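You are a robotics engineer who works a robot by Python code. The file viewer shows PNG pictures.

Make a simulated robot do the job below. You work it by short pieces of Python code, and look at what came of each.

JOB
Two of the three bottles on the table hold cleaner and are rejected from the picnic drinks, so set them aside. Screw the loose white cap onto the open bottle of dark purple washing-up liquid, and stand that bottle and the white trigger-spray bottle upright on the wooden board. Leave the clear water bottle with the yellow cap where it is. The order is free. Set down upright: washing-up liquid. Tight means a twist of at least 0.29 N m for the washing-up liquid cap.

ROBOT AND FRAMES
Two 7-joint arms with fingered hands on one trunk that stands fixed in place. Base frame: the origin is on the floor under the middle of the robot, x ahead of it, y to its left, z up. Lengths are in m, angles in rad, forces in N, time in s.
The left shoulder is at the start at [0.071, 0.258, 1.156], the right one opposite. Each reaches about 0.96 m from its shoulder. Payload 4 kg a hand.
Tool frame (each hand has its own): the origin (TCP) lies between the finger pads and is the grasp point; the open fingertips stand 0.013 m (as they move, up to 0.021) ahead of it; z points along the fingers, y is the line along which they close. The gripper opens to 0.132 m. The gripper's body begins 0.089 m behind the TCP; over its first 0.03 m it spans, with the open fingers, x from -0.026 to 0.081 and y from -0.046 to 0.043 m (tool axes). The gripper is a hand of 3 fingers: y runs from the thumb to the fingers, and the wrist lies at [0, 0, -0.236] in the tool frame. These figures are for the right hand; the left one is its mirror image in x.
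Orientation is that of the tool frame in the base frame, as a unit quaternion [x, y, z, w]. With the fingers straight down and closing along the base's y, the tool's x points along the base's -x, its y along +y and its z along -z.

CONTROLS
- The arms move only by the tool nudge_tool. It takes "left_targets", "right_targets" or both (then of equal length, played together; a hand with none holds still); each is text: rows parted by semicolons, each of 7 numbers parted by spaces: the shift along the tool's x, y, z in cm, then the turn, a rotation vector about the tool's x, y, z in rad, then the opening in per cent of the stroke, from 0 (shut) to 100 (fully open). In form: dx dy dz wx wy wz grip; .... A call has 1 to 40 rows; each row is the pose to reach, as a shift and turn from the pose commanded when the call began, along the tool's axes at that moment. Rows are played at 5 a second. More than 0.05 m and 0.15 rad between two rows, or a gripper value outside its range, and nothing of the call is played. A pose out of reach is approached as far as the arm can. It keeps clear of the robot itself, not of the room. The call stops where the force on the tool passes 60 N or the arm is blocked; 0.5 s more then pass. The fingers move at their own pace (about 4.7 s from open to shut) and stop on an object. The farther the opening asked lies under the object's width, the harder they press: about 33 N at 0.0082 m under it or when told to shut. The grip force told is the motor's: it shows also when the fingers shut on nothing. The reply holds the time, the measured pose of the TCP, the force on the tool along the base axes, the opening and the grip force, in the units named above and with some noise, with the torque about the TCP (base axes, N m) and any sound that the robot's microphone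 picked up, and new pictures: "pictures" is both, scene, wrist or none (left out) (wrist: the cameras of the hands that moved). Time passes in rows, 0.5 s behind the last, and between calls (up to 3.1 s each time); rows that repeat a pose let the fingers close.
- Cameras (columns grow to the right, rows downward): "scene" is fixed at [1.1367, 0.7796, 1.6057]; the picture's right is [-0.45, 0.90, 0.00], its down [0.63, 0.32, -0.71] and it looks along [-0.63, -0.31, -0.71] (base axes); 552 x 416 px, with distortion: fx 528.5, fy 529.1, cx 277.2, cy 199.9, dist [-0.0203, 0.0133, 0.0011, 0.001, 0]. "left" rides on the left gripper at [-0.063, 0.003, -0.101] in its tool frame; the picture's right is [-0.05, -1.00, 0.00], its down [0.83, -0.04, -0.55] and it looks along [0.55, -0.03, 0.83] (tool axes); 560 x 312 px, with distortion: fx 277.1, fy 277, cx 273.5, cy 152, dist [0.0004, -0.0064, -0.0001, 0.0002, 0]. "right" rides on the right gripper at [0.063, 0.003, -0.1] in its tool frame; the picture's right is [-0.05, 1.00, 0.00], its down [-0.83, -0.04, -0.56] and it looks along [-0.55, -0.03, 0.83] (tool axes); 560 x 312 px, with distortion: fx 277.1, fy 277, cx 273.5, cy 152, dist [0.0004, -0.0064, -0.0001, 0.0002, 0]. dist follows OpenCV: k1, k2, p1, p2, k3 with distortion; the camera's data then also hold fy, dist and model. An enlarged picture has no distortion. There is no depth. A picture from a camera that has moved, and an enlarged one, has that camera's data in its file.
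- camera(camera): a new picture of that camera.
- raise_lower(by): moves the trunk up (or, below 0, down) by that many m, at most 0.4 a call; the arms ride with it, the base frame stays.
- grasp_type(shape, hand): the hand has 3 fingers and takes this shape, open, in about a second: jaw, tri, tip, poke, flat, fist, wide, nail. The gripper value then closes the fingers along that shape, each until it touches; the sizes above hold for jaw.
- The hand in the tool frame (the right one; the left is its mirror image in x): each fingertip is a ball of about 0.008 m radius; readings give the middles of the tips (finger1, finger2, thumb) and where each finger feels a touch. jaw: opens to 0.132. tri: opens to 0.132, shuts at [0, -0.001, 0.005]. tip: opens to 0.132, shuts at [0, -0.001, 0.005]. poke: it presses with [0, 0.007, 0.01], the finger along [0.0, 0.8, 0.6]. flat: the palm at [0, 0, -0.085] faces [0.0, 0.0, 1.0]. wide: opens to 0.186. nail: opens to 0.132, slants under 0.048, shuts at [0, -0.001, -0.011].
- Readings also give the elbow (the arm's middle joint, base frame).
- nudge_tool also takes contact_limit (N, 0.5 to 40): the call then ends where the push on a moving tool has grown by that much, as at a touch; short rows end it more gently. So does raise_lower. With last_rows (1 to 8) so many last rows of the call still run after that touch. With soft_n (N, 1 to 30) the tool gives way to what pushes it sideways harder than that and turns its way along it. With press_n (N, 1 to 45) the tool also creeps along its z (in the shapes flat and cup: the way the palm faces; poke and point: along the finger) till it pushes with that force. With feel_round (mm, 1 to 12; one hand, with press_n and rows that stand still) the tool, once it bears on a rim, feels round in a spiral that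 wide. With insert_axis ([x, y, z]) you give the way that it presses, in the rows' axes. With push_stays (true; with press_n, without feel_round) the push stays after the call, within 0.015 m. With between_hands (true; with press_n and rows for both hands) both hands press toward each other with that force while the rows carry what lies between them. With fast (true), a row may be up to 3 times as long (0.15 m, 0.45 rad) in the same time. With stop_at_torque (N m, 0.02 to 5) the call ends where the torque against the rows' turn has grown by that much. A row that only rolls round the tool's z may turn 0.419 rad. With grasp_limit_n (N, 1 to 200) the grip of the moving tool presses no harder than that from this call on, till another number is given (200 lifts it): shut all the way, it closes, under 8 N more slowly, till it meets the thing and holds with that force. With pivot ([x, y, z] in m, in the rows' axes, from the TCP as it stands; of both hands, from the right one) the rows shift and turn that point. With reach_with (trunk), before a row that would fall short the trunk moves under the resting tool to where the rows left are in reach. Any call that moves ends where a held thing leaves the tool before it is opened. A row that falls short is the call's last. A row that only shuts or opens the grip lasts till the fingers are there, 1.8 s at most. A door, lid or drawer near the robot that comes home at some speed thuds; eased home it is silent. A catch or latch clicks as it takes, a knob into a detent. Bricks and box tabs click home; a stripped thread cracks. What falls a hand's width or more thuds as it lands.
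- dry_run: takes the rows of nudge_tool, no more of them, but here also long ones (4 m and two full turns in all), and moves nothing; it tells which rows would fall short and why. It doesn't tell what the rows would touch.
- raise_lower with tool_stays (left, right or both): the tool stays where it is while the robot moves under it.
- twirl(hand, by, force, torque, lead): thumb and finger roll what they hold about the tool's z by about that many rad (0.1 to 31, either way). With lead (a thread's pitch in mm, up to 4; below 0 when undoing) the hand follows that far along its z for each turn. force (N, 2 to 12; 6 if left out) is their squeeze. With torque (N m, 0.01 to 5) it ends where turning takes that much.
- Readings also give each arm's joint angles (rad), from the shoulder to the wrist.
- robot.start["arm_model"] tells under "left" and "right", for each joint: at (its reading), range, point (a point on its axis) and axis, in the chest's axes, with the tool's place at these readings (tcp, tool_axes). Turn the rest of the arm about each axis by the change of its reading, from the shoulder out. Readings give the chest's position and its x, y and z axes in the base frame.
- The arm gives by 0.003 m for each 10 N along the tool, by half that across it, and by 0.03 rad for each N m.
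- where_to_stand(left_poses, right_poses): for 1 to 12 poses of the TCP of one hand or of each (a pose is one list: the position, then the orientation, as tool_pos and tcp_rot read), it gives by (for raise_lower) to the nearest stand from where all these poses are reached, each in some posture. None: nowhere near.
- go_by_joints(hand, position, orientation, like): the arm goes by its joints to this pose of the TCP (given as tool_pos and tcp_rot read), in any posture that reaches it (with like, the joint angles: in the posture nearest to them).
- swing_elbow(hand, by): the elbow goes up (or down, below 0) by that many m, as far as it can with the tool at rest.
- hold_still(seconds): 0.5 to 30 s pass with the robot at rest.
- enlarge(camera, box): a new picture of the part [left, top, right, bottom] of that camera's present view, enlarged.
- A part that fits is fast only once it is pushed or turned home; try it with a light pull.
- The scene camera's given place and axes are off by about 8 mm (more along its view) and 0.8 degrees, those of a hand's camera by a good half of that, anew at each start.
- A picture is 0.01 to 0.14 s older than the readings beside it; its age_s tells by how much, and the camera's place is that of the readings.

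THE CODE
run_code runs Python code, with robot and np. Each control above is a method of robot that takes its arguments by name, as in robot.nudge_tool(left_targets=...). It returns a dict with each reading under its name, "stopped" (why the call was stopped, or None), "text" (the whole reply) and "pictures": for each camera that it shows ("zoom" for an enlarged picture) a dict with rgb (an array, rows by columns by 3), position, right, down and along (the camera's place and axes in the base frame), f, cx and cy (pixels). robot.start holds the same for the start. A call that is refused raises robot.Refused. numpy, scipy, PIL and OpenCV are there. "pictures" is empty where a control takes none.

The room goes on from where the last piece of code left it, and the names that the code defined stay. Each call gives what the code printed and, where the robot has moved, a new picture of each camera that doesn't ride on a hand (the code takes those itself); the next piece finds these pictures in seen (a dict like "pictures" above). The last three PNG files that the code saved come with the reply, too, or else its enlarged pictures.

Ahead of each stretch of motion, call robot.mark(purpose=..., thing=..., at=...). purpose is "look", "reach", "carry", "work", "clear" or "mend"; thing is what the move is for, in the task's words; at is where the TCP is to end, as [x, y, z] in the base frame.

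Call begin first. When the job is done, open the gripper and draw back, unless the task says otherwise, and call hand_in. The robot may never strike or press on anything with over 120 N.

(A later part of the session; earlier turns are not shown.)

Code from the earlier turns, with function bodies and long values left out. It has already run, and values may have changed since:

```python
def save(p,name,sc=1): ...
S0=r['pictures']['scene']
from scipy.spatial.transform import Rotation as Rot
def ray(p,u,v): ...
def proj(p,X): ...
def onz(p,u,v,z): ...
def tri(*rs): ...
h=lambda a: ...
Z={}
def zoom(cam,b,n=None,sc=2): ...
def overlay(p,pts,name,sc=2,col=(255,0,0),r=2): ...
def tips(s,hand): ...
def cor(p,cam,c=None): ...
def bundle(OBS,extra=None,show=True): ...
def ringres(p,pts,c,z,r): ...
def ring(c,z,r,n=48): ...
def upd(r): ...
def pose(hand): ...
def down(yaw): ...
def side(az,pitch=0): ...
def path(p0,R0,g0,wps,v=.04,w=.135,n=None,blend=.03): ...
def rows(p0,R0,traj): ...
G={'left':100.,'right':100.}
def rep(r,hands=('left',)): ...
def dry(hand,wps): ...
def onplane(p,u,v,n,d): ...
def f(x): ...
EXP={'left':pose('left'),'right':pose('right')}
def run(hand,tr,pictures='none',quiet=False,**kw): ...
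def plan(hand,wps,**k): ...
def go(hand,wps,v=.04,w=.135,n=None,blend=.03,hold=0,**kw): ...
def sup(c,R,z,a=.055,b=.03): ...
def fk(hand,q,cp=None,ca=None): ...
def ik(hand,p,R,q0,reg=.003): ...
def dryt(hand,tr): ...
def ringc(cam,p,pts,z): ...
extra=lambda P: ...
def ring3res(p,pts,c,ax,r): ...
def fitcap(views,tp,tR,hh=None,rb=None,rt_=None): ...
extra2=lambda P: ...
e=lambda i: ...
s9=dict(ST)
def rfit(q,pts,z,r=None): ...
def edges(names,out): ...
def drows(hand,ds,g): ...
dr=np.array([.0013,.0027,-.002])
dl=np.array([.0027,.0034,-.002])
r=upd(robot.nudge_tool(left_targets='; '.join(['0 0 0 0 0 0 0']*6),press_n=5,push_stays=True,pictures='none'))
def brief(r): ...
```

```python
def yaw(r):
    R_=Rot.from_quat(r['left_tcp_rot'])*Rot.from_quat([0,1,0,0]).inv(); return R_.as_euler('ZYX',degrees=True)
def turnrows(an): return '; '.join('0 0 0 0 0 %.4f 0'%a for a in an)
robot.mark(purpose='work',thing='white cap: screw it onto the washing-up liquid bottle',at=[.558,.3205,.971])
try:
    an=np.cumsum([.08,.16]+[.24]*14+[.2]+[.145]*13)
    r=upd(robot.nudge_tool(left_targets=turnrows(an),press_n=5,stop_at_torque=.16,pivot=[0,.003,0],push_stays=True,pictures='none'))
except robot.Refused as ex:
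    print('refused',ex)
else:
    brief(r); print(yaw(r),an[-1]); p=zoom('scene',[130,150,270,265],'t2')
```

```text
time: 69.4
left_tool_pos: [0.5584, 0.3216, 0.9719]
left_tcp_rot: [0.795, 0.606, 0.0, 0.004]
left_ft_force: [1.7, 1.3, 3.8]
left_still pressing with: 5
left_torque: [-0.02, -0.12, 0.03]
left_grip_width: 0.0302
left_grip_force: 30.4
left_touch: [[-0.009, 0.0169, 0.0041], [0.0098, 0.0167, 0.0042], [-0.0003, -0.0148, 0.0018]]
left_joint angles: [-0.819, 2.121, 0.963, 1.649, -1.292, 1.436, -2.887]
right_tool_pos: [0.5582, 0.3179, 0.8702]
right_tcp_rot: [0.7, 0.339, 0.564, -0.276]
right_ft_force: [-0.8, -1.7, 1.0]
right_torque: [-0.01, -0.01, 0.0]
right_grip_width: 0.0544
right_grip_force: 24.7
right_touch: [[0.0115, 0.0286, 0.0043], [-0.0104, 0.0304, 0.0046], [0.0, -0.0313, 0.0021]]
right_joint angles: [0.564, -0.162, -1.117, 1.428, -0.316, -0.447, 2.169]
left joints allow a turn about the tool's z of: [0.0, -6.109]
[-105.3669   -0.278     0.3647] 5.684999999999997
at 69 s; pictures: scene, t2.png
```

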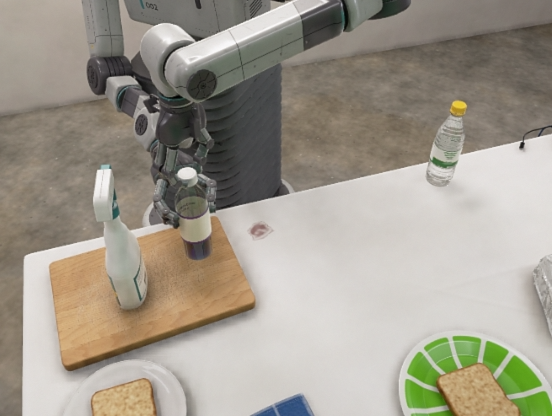

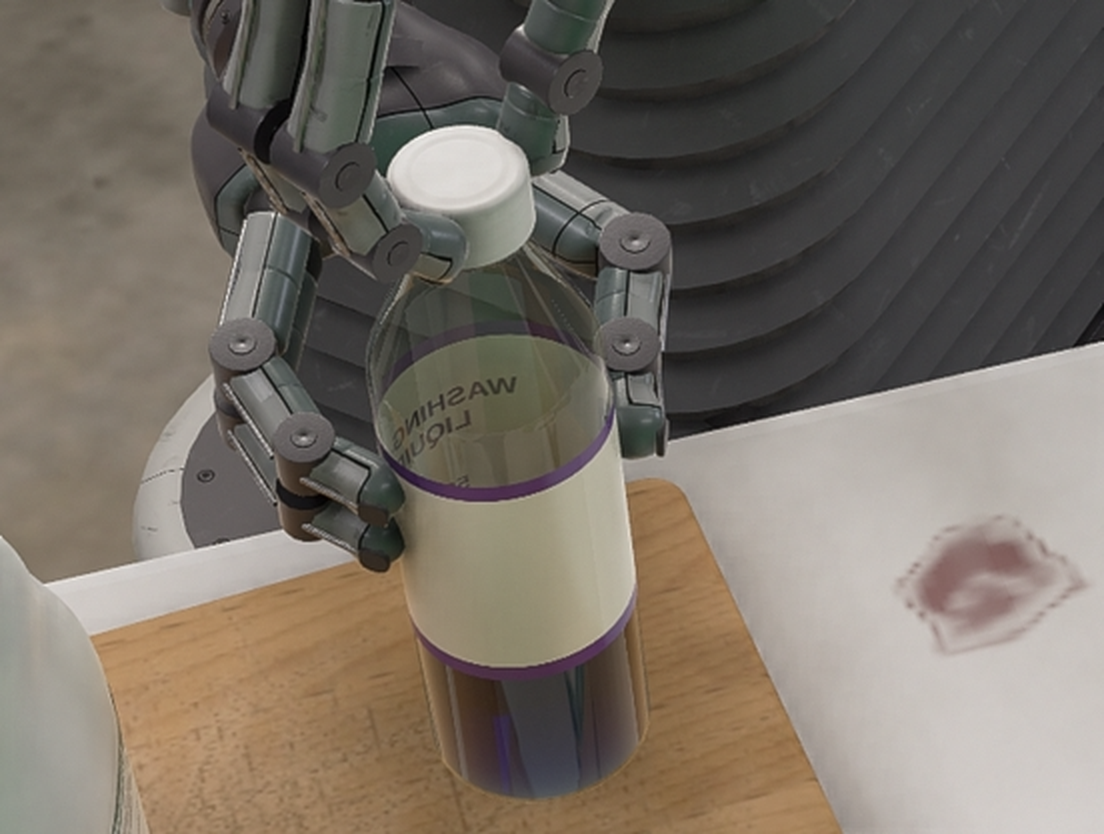

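```python
an=-np.cumsum([.15,.3]+[.4]*7+[.3,.15])
rw=['0 0 0 0 0 0 30','0 0 0 0 0 0 38']+['0 0 %.3f 0 0 %.4f 38'%(.08*(i+1)/len(an),a) for i,a in enumerate(an)]
r=upd(robot.nudge_tool(left_targets='; '.join(rw),pivot=[0,.003,0],pictures='none')); G['left']=38
brief(r); print(yaw(r)); p=zoom('scene',[130,150,270,265],'t3'); p=zoom('left',[150,60,370,185],'l12')
```

```text
time: 73.7
left_tool_pos: [0.5639, 0.3191, 0.968]
left_tcp_rot: [0.803, -0.597, 0.0, 0.003]
left_ft_force: [0.5, -0.2, -0.1]
left_torque: [-0.01, 0.01, 0.01]
left_grip_width: 0.0497
left_grip_force: 0.1
left_joint angles: [-0.635, 2.229, 0.682, 1.637, -1.141, 1.312, 0.759]
right_tool_pos: [0.5585, 0.3184, 0.8701]
right_tcp_rot: [0.7, 0.339, 0.564, -0.276]
right_ft_force: [0.0, 0.6, -0.4]
right_torque: [-0.02, 0.02, 0.01]
right_grip_width: 0.0547
right_grip_force: 24.8
right_touch: [[0.0116, 0.0286, 0.0045], [-0.012, 0.0299, 0.004], [-0.0001, -0.0327, 0.0019]]
right_joint angles: [0.567, -0.162, -1.119, 1.431, -0.312, -0.45, 2.168]
left joints allow a turn about the tool's z of: [3.665, -2.443]
[106.7417   0.205    0.2757]
at 74 s; pictures: scene, t3.png, l12.png
```

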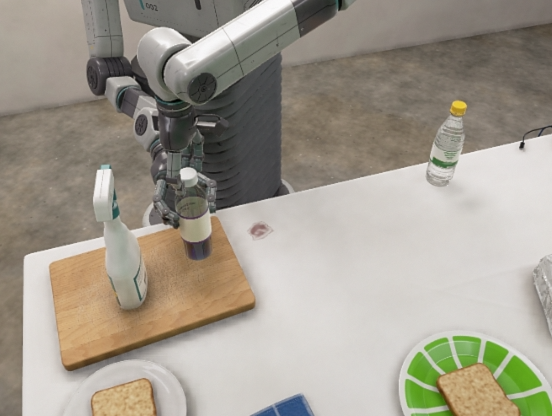

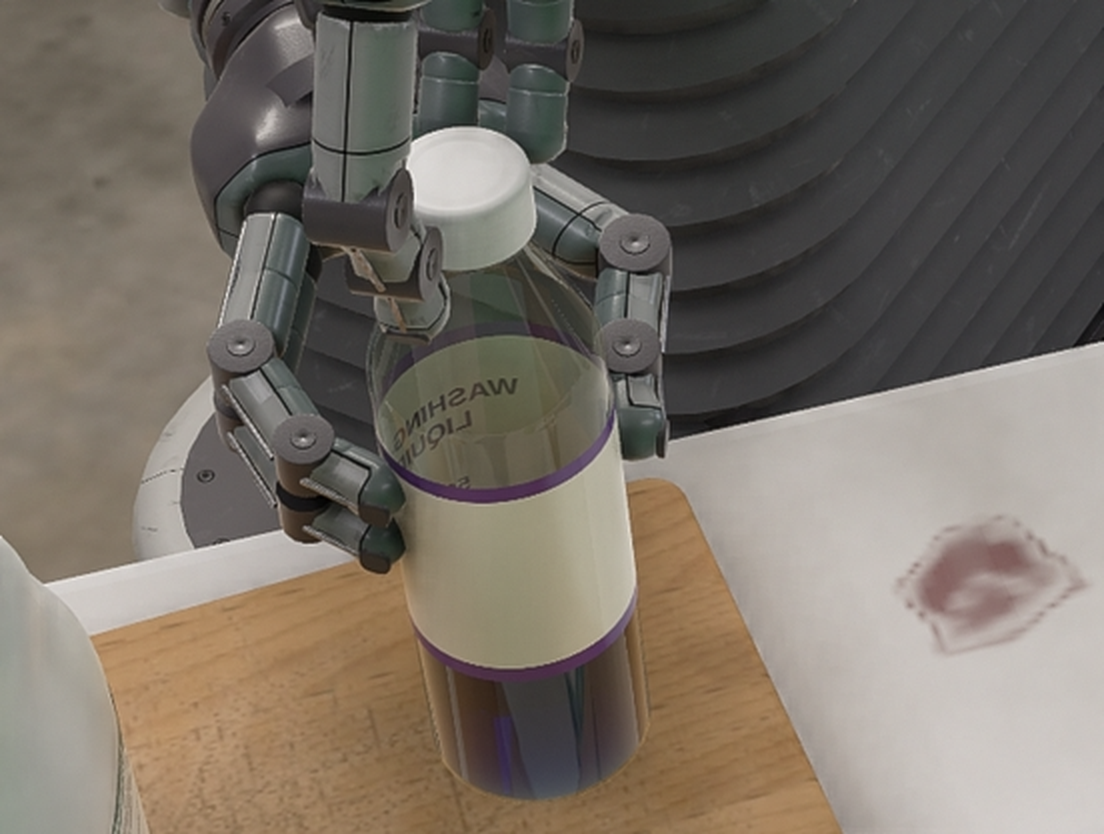

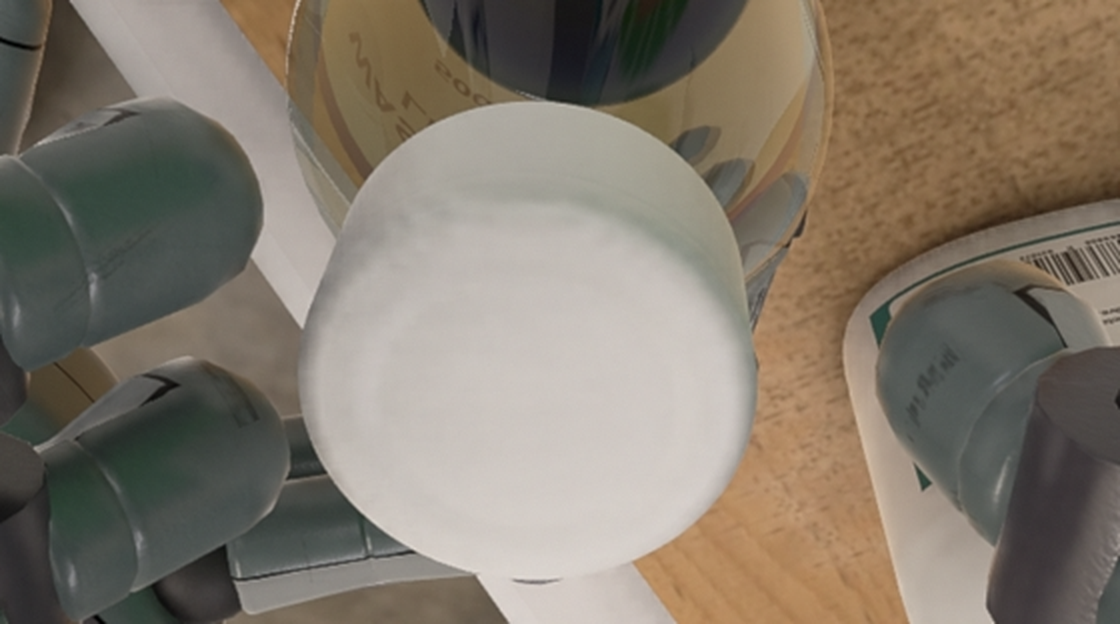

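```python
tp,tR=pose('left'); ql=cor(Z['l12'],'left')
c=rfit(ql,[(300,380),(315,455),(370,527),(440,565),(530,580),(620,566),(700,513),(745,450),(757,390)],.9574+.0167,.0174)
off=tR.inv().apply(np.array([c[0],c[1],tp[2]])-tp)
ref=Rot.from_quat(s9['left_tcp_rot']).inv().apply(np.array([.5575,.3146,.9939])-s9['left_tool_pos']); print(off,ref)
d=np.clip((off-ref)[:2],-.002,.002)*100; print(d)
r=upd(robot.nudge_tool(left_targets='; '.join('%.3f %.3f -0.1 0 0 0 %d'%(d[0],d[1],g) for g in (33,27,0,0)),grasp_limit_n=33,pictures='none')); G['left']=0
brief(r)
```

```text
[-0.0029  0.0053  0.    ] [-0.0022  0.0034 -0.    ]
[-0.0741  0.1909]
time: 76.2
left_tool_pos: [0.5604, 0.3193, 0.9677]
left_tcp_rot: [0.8, -0.6, -0.001, 0.003]
left_ft_force: [-0.4, -0.2, 0.4]
left_mean force: [-0.09, -0.31, 0.0]
left_torque: [-0.04, -0.01, -0.03]
left_grip_width: 0.0283
left_grip_force: 26.3
left_touch: [[-0.0084, 0.0171, 0.0045], [0.0083, 0.0161, 0.0051], [-0.0006, -0.016, 0.0034]]
left_joint angles: [-0.632, 2.225, 0.681, 1.644, -1.143, 1.314, 0.759]
right_tool_pos: [0.5586, 0.3186, 0.8701]
right_tcp_rot: [0.7, 0.339, 0.565, -0.276]
right_ft_force: [-0.5, 0.3, 0.0]
right_mean force: [0.33, 0.58, -0.02]
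right_torque: [-0.06, -0.02, 0.03]
right_grip_width: 0.0547
right_grip_force: 25.4
right_touch: [[0.0108, 0.0295, 0.0038], [-0.0119, 0.0296, 0.0048], [0.0, -0.0316, 0.0019]]
right_joint angles: [0.569, -0.162, -1.119, 1.431, -0.311, -0.449, 2.168]
left joints allow a turn about the tool's z of: [3.665, -2.443]
at 76 s; pictures: scene
```

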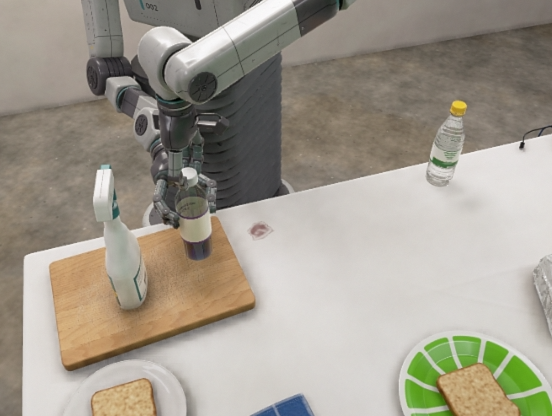

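```python
print(r['left_fingertips'])
an=np.cumsum([.06]+[.12]*29)
r=upd(robot.nudge_tool(left_targets=turnrows(an),press_n=4,stop_at_torque=.18,pivot=[0,.0018,0],push_stays=True,pictures='none'))
brief(r); print(yaw(r),r['left_fingertips']); p=zoom('scene',[130,150,270,265],'t4'); p=zoom('left',[150,60,370,185],'l13')
```

```text
[[-0.0115, 0.021, 0.0055], [0.0118, 0.0198, 0.0047], [-0.0003, -0.022, 0.0028]]
time: 77.7
left_tool_pos: [0.5616, 0.3196, 0.9673]
left_tcp_rot: [-0.681, 0.732, 0.0, -0.005]
left_ft_force: [-1.3, -0.7, 0.5]
left_torque: [0.02, 0.06, 0.08]
left_grip_width: 0.0285
left_grip_force: 32.6
left_touch: [[-0.0079, 0.0175, 0.0037], [0.0084, 0.0156, 0.0046], [-0.0007, -0.0159, 0.0027]]
left_joint angles: [-0.644, 2.218, 0.698, 1.641, -1.15, 1.321, 0.4]
right_tool_pos: [0.5599, 0.3186, 0.8699]
right_tcp_rot: [0.703, 0.335, 0.565, -0.273]
right_ft_force: [1.3, 2.0, -0.1]
right_torque: [-0.04, 0.03, -0.1]
right_grip_width: 0.0547
right_grip_force: 24.7
right_touch: [[0.0109, 0.0295, 0.003], [-0.0121, 0.0298, 0.0041], [0.0002, -0.0318, 0.0017]]
right_joint angles: [0.562, -0.171, -1.114, 1.426, -0.323, -0.456, 2.169]
left joints allow a turn about the tool's z of: [3.316, -2.793]
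stopped in row 5 (left hand): the torque grew by the amount asked; the commanded pose is now the measured one
[85.8672  0.4196  0.3903] [[-0.0118, 0.0204, 0.0034], [0.0118, 0.0198, 0.0047], [0.0008, -0.0213, 0.0031]]
at 78 s; pictures: scene, t4.png, l13.png
```

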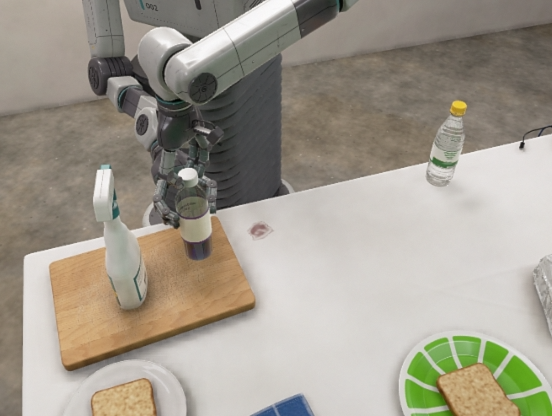

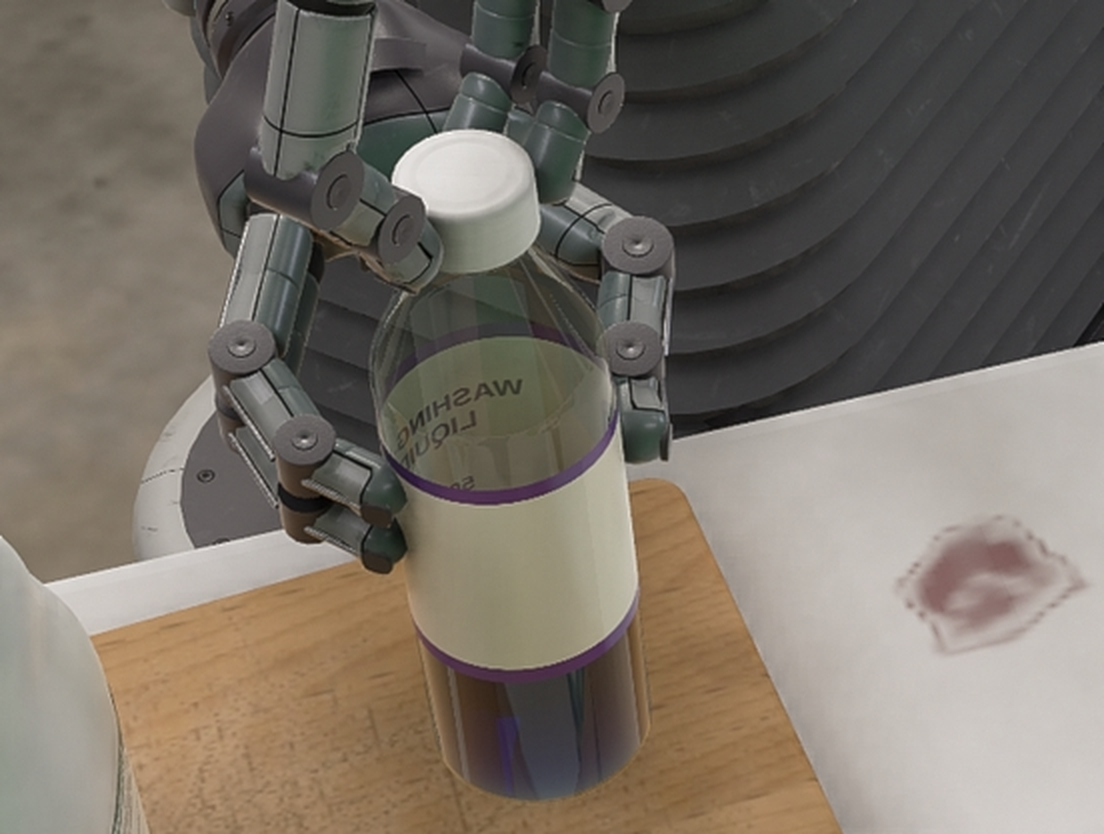

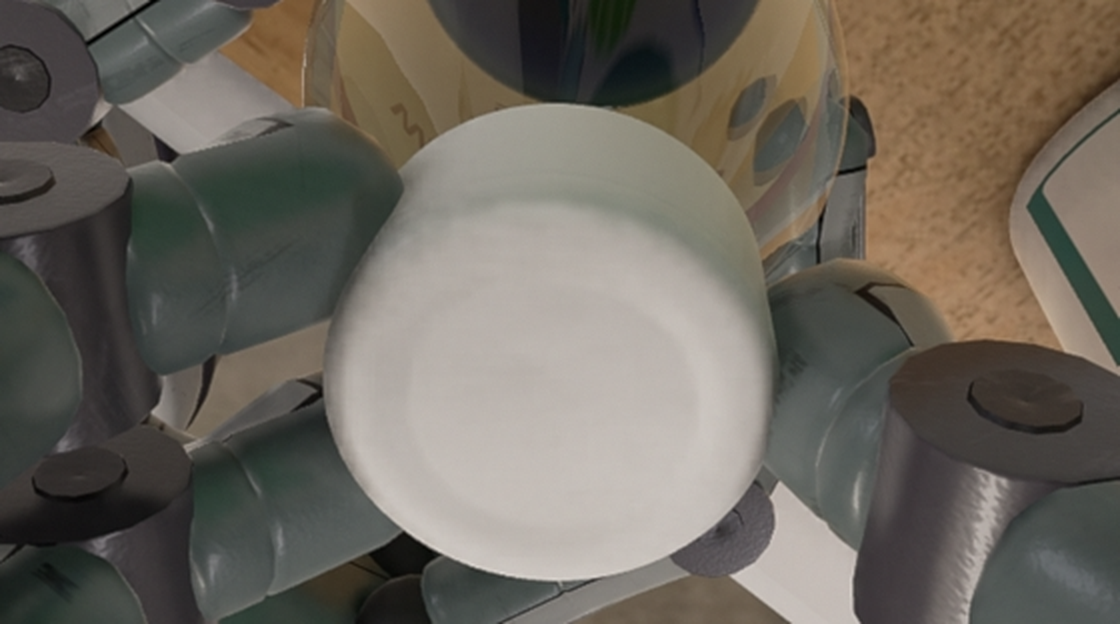

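```python
an=np.cumsum([.02]*8)
r=upd(robot.nudge_tool(left_targets=turnrows(an),stop_at_torque=.34,pivot=[0,.0018,0],pictures='none'))
brief(r); print(yaw(r),r['left_fingertips']); p=zoom('scene',[130,150,270,265],'t5')
```

```text
time: 80.7
left_tool_pos: [0.5614, 0.3193, 0.9675]
left_tcp_rot: [-0.624, 0.781, 0.0, -0.003]
left_ft_force: [-0.8, -0.3, -0.4]
left_torque: [-0.02, 0.04, 0.36]
left_grip_width: 0.0285
left_grip_force: 33.7
left_touch: [[-0.0095, 0.0153, 0.0038], [0.0086, 0.0152, 0.0047], [0.0005, -0.0157, 0.0034]]
left_joint angles: [-0.648, 2.217, 0.705, 1.644, -1.159, 1.325, 0.255]
right_tool_pos: [0.5599, 0.3182, 0.8702]
right_tcp_rot: [0.703, 0.333, 0.567, -0.272]
right_ft_force: [1.0, 1.2, 0.9]
right_torque: [-0.02, 0.0, -0.37]
right_grip_width: 0.055
right_grip_force: 25.5
right_touch: [[0.0118, 0.0285, 0.0033], [-0.0124, 0.03, 0.0032], [-0.0004, -0.0322, 0.0024]]
right_joint angles: [0.555, -0.175, -1.108, 1.426, -0.337, -0.457, 2.171]
left joints allow a turn about the tool's z of: [3.142, -2.967]
[77.2485  0.2687  0.2147] [[-0.0118, 0.0204, 0.0034], [0.0118, 0.0198, 0.0047], [0.0008, -0.0213, 0.0031]]
at 81 s; pictures: scene, t5.png
```

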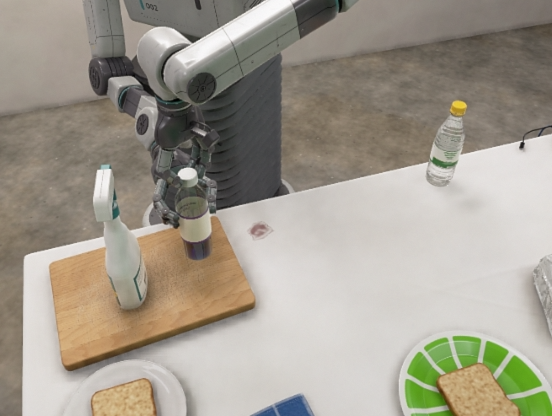

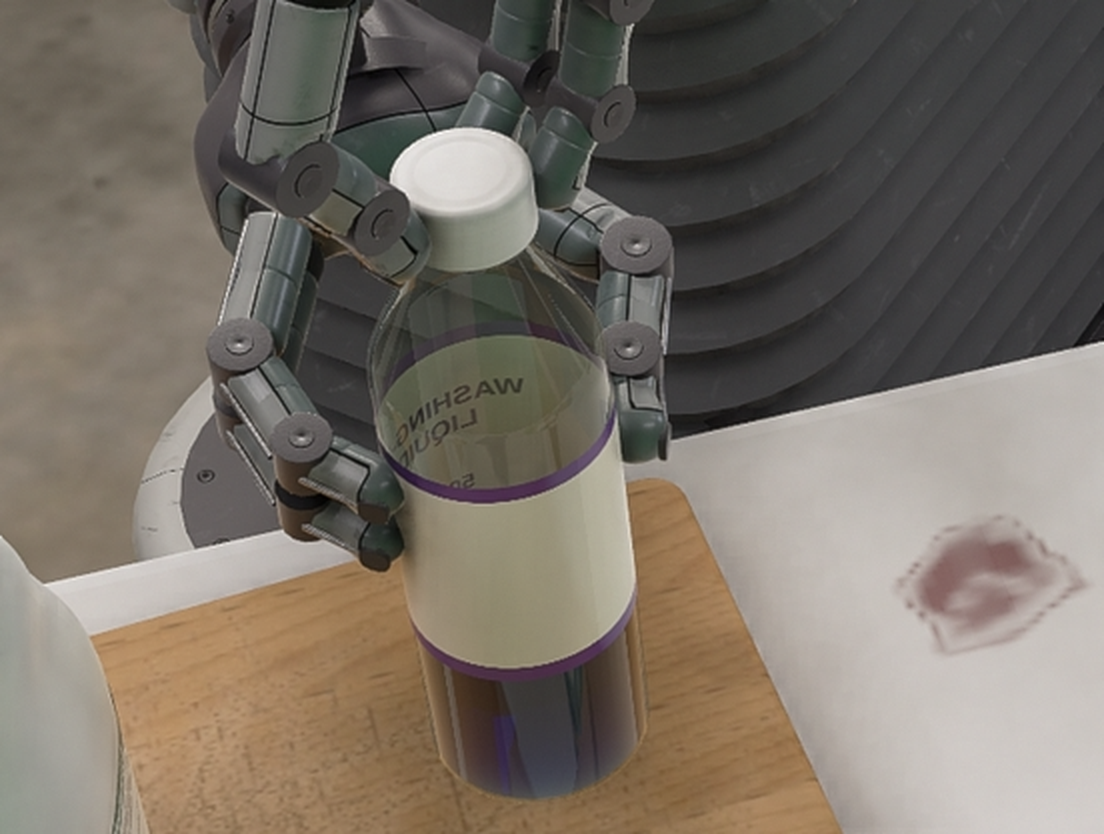

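```python
r=upd(robot.nudge_tool(left_targets=turnrows([.015,.03]),stop_at_torque=.14,pivot=[0,.0018,0],pictures='none'))
brief(r); print(yaw(r))
```

```text
time: 81.2
left_tool_pos: [0.5613, 0.3194, 0.9673]
left_tcp_rot: [-0.613, 0.79, 0.002, -0.005]
left_ft_force: [-0.1, -1.1, 1.2]
left_torque: [-0.04, 0.04, 0.36]
left_grip_width: 0.0285
left_grip_force: 33.4
left_touch: [[-0.0092, 0.016, 0.0043], [0.0087, 0.0154, 0.0049], [-0.0001, -0.0163, 0.0032]]
left_joint angles: [-0.651, 2.217, 0.707, 1.641, -1.155, 1.328, 0.223]
right_tool_pos: [0.56, 0.3183, 0.8702]
right_tcp_rot: [0.703, 0.332, 0.567, -0.271]
right_ft_force: [0.8, 0.2, -0.1]
right_torque: [-0.02, 0.0, -0.35]
right_grip_width: 0.0548
right_grip_force: 24.7
right_touch: [[0.0107, 0.0277, 0.0035], [-0.0117, 0.0295, 0.0034], [-0.0003, -0.0317, 0.0028]]
right_joint angles: [0.555, -0.176, -1.108, 1.424, -0.337, -0.457, 2.173]
left joints allow a turn about the tool's z of: [3.142, -2.967]
[75.6208  0.3122  0.5323]
at 81 s; pictures: scene
```

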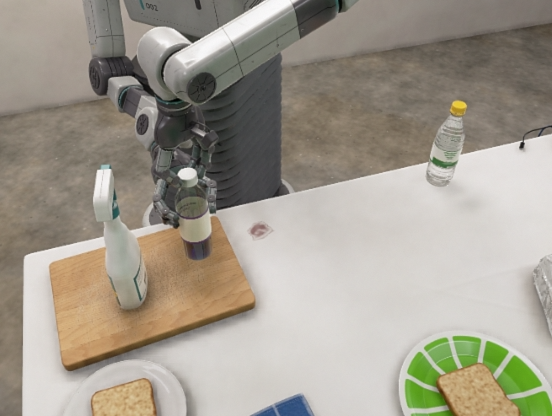

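```python
EXP['left']=pose('left'); EXP['right']=pose('right'); G['left']=0; G['right']=0
p_,R_=EXP['left']
robot.mark(purpose='clear',thing='white cap on the washing-up liquid bottle',at=[.47,.43,1.08])
tr=[(p_,R_,28),(p_,R_,46)]+path(p_,R_,46,[(p_+[0,0,.07],R_,54),([.47,.43,1.08],R_,70)],v=.028,blend=.02)
r=run('left',tr)
if not r['stopped']:
    p_,R_=pose('right'); EXP['right']=(p_,R_); pe=p_-R_.apply([0,0,.13])+[0,0,.012]
    robot.mark(purpose='clear',thing='bottle of washing-up liquid',at=pe.tolist())
    tr=[(p_,R_,48),(p_,R_,58),(p_,R_,70)]+path(p_,R_,70,[(pe,R_,82)],v=.022)
    r=run('right',tr,pictures='both'); print(r['text'][-300:])
    save(r['pictures']['right'],'r.png',2); p=zoom('scene',[20,150,300,380],'t')
    SE=robot.camera(camera='scene')['pictures']['scene']; Z['a']=S0; Z['b']=SE; edges(['a','b','b'],'d.png')
```

```text
t 85.3 stopped None
   left_tool_pos [0.472, 0.4307, 1.078]
   left_tcp_rot [-0.609, 0.793, 0.001, -0.004]
   left_ft_force [0.2, 0.8, -0.6]
   left_torque [-0.01, -0.03, 0.03]
   left_grip_width 0.0913
   left_grip_force 0.1
   left_shape jaw
   left_fingertips [[-0.0118, 0.0539, 0.0053], [0.0123, 0.0544, 0.0044], [-0.0005, -0.0551, 0.0038]]
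   left_joint angles [-0.23, 1.829, 0.661, 1.749, -1.292, 1.754, 0.075]
   left_elbow [0.138, 0.5825, 1.2437]
   left joints allow a turn about the tool's z of [2.967, -2.967]
t 89.7 stopped None
   right_tool_pos [0.4808, 0.2181, 0.9082]
   right_tcp_rot [0.702, 0.336, 0.565, -0.274]
   right_ft_force [-0.3, -0.2, 0.7]
   right_torque [0.0, -0.03, 0.0]
   right_grip_width 0.1078
   right_grip_force 0.0
   right_shape jaw
   right_fingertips [[0.012, 0.062, 0.0055], [-0.0116, 0.062, 0.0061], [-0.0005, -0.0628, 0.0042]]
   right_joint angles [0.436, 0.14, -1.168, 1.958, -0.295, -0.658, 2.149]
   right_elbow [0.1689, -0.2767, 0.8284]
   right joints allow a turn about the tool's z of [0.873, -6.283]
 -0.295, -0.658, 2.149]
right_elbow: [0.1689, -0.2767, 0.8284]
right joints allow a turn about the tool's z of: [0.873, -6.283]
trunk travel left (down, up): [-0.193, 0.269]
chest position: [0.0353, 0.0021, 1.1618]
chest axes: [[0.9822, -0.0004, -0.188], [0.0, 1.0, -0.0021], [0.188, 0.0021, 0.9822]]
at 90 s; pictures: scene, r.png, t.png, d.png
```

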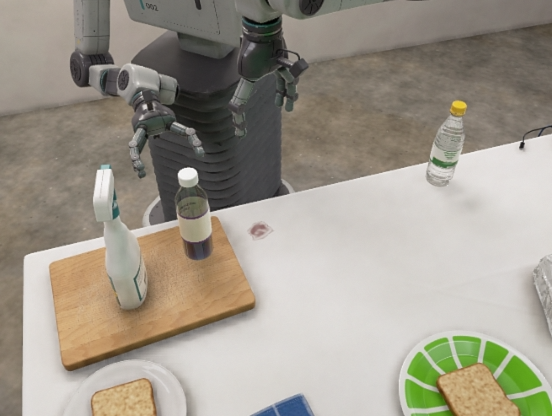

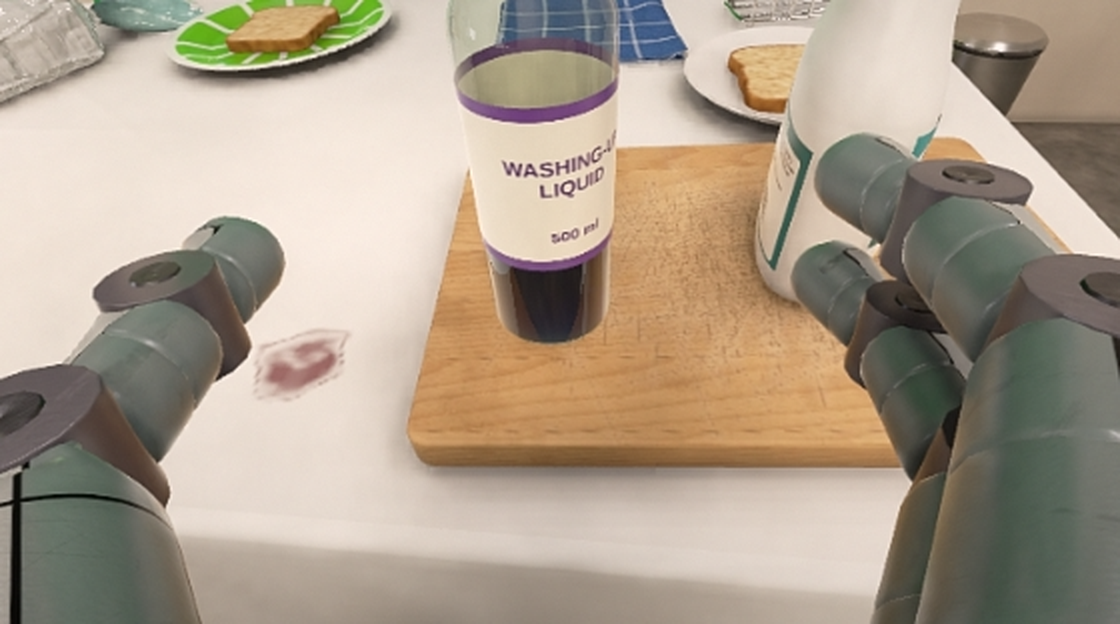

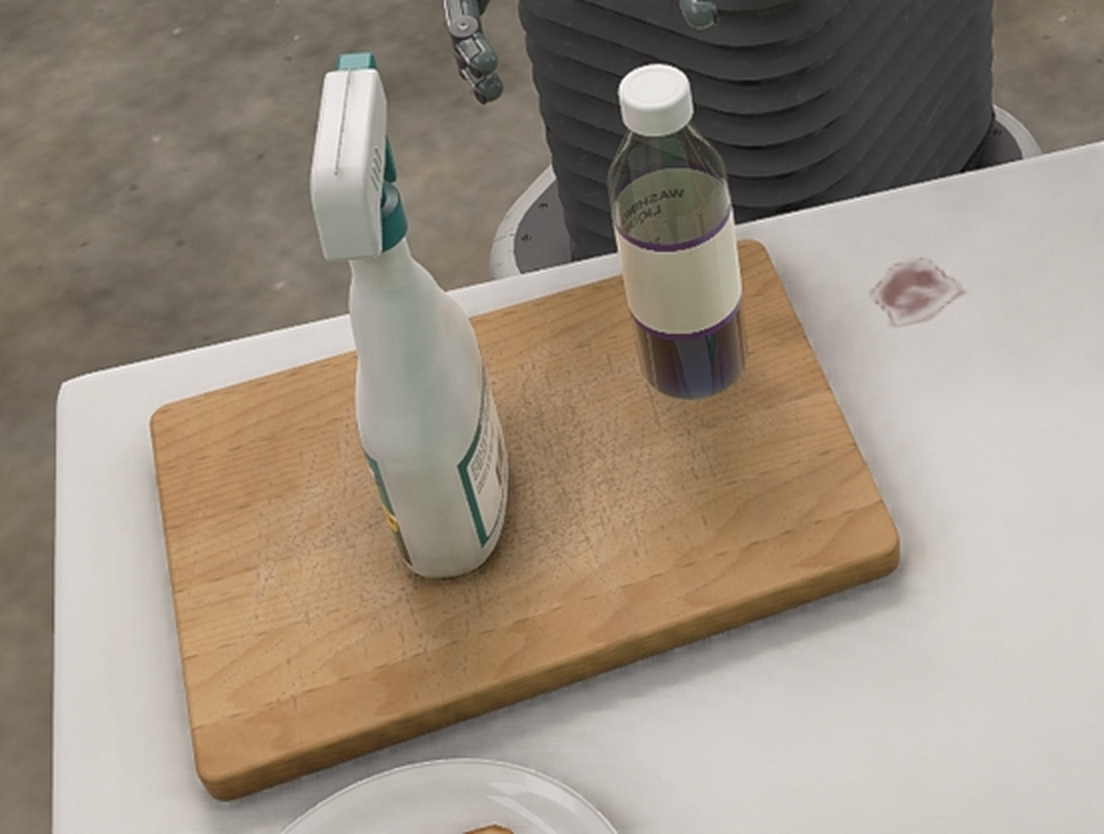

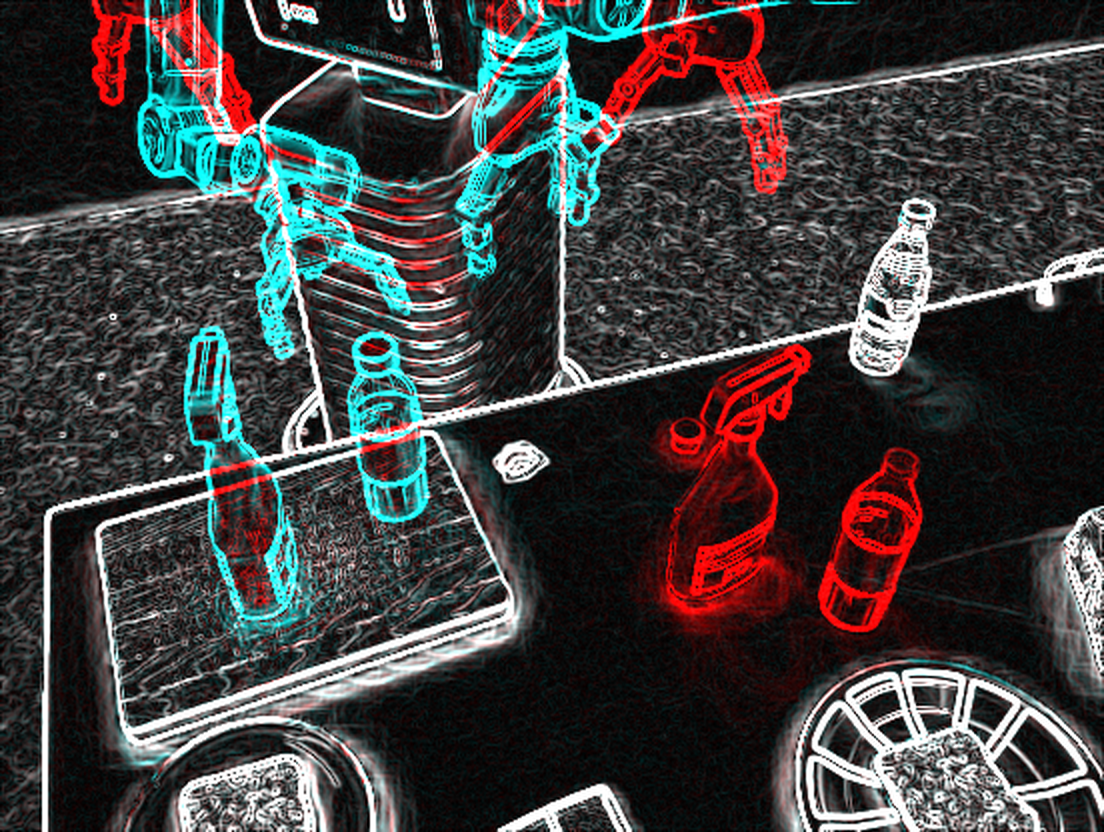

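Request:
hand_in()

```text
Handed in.
```

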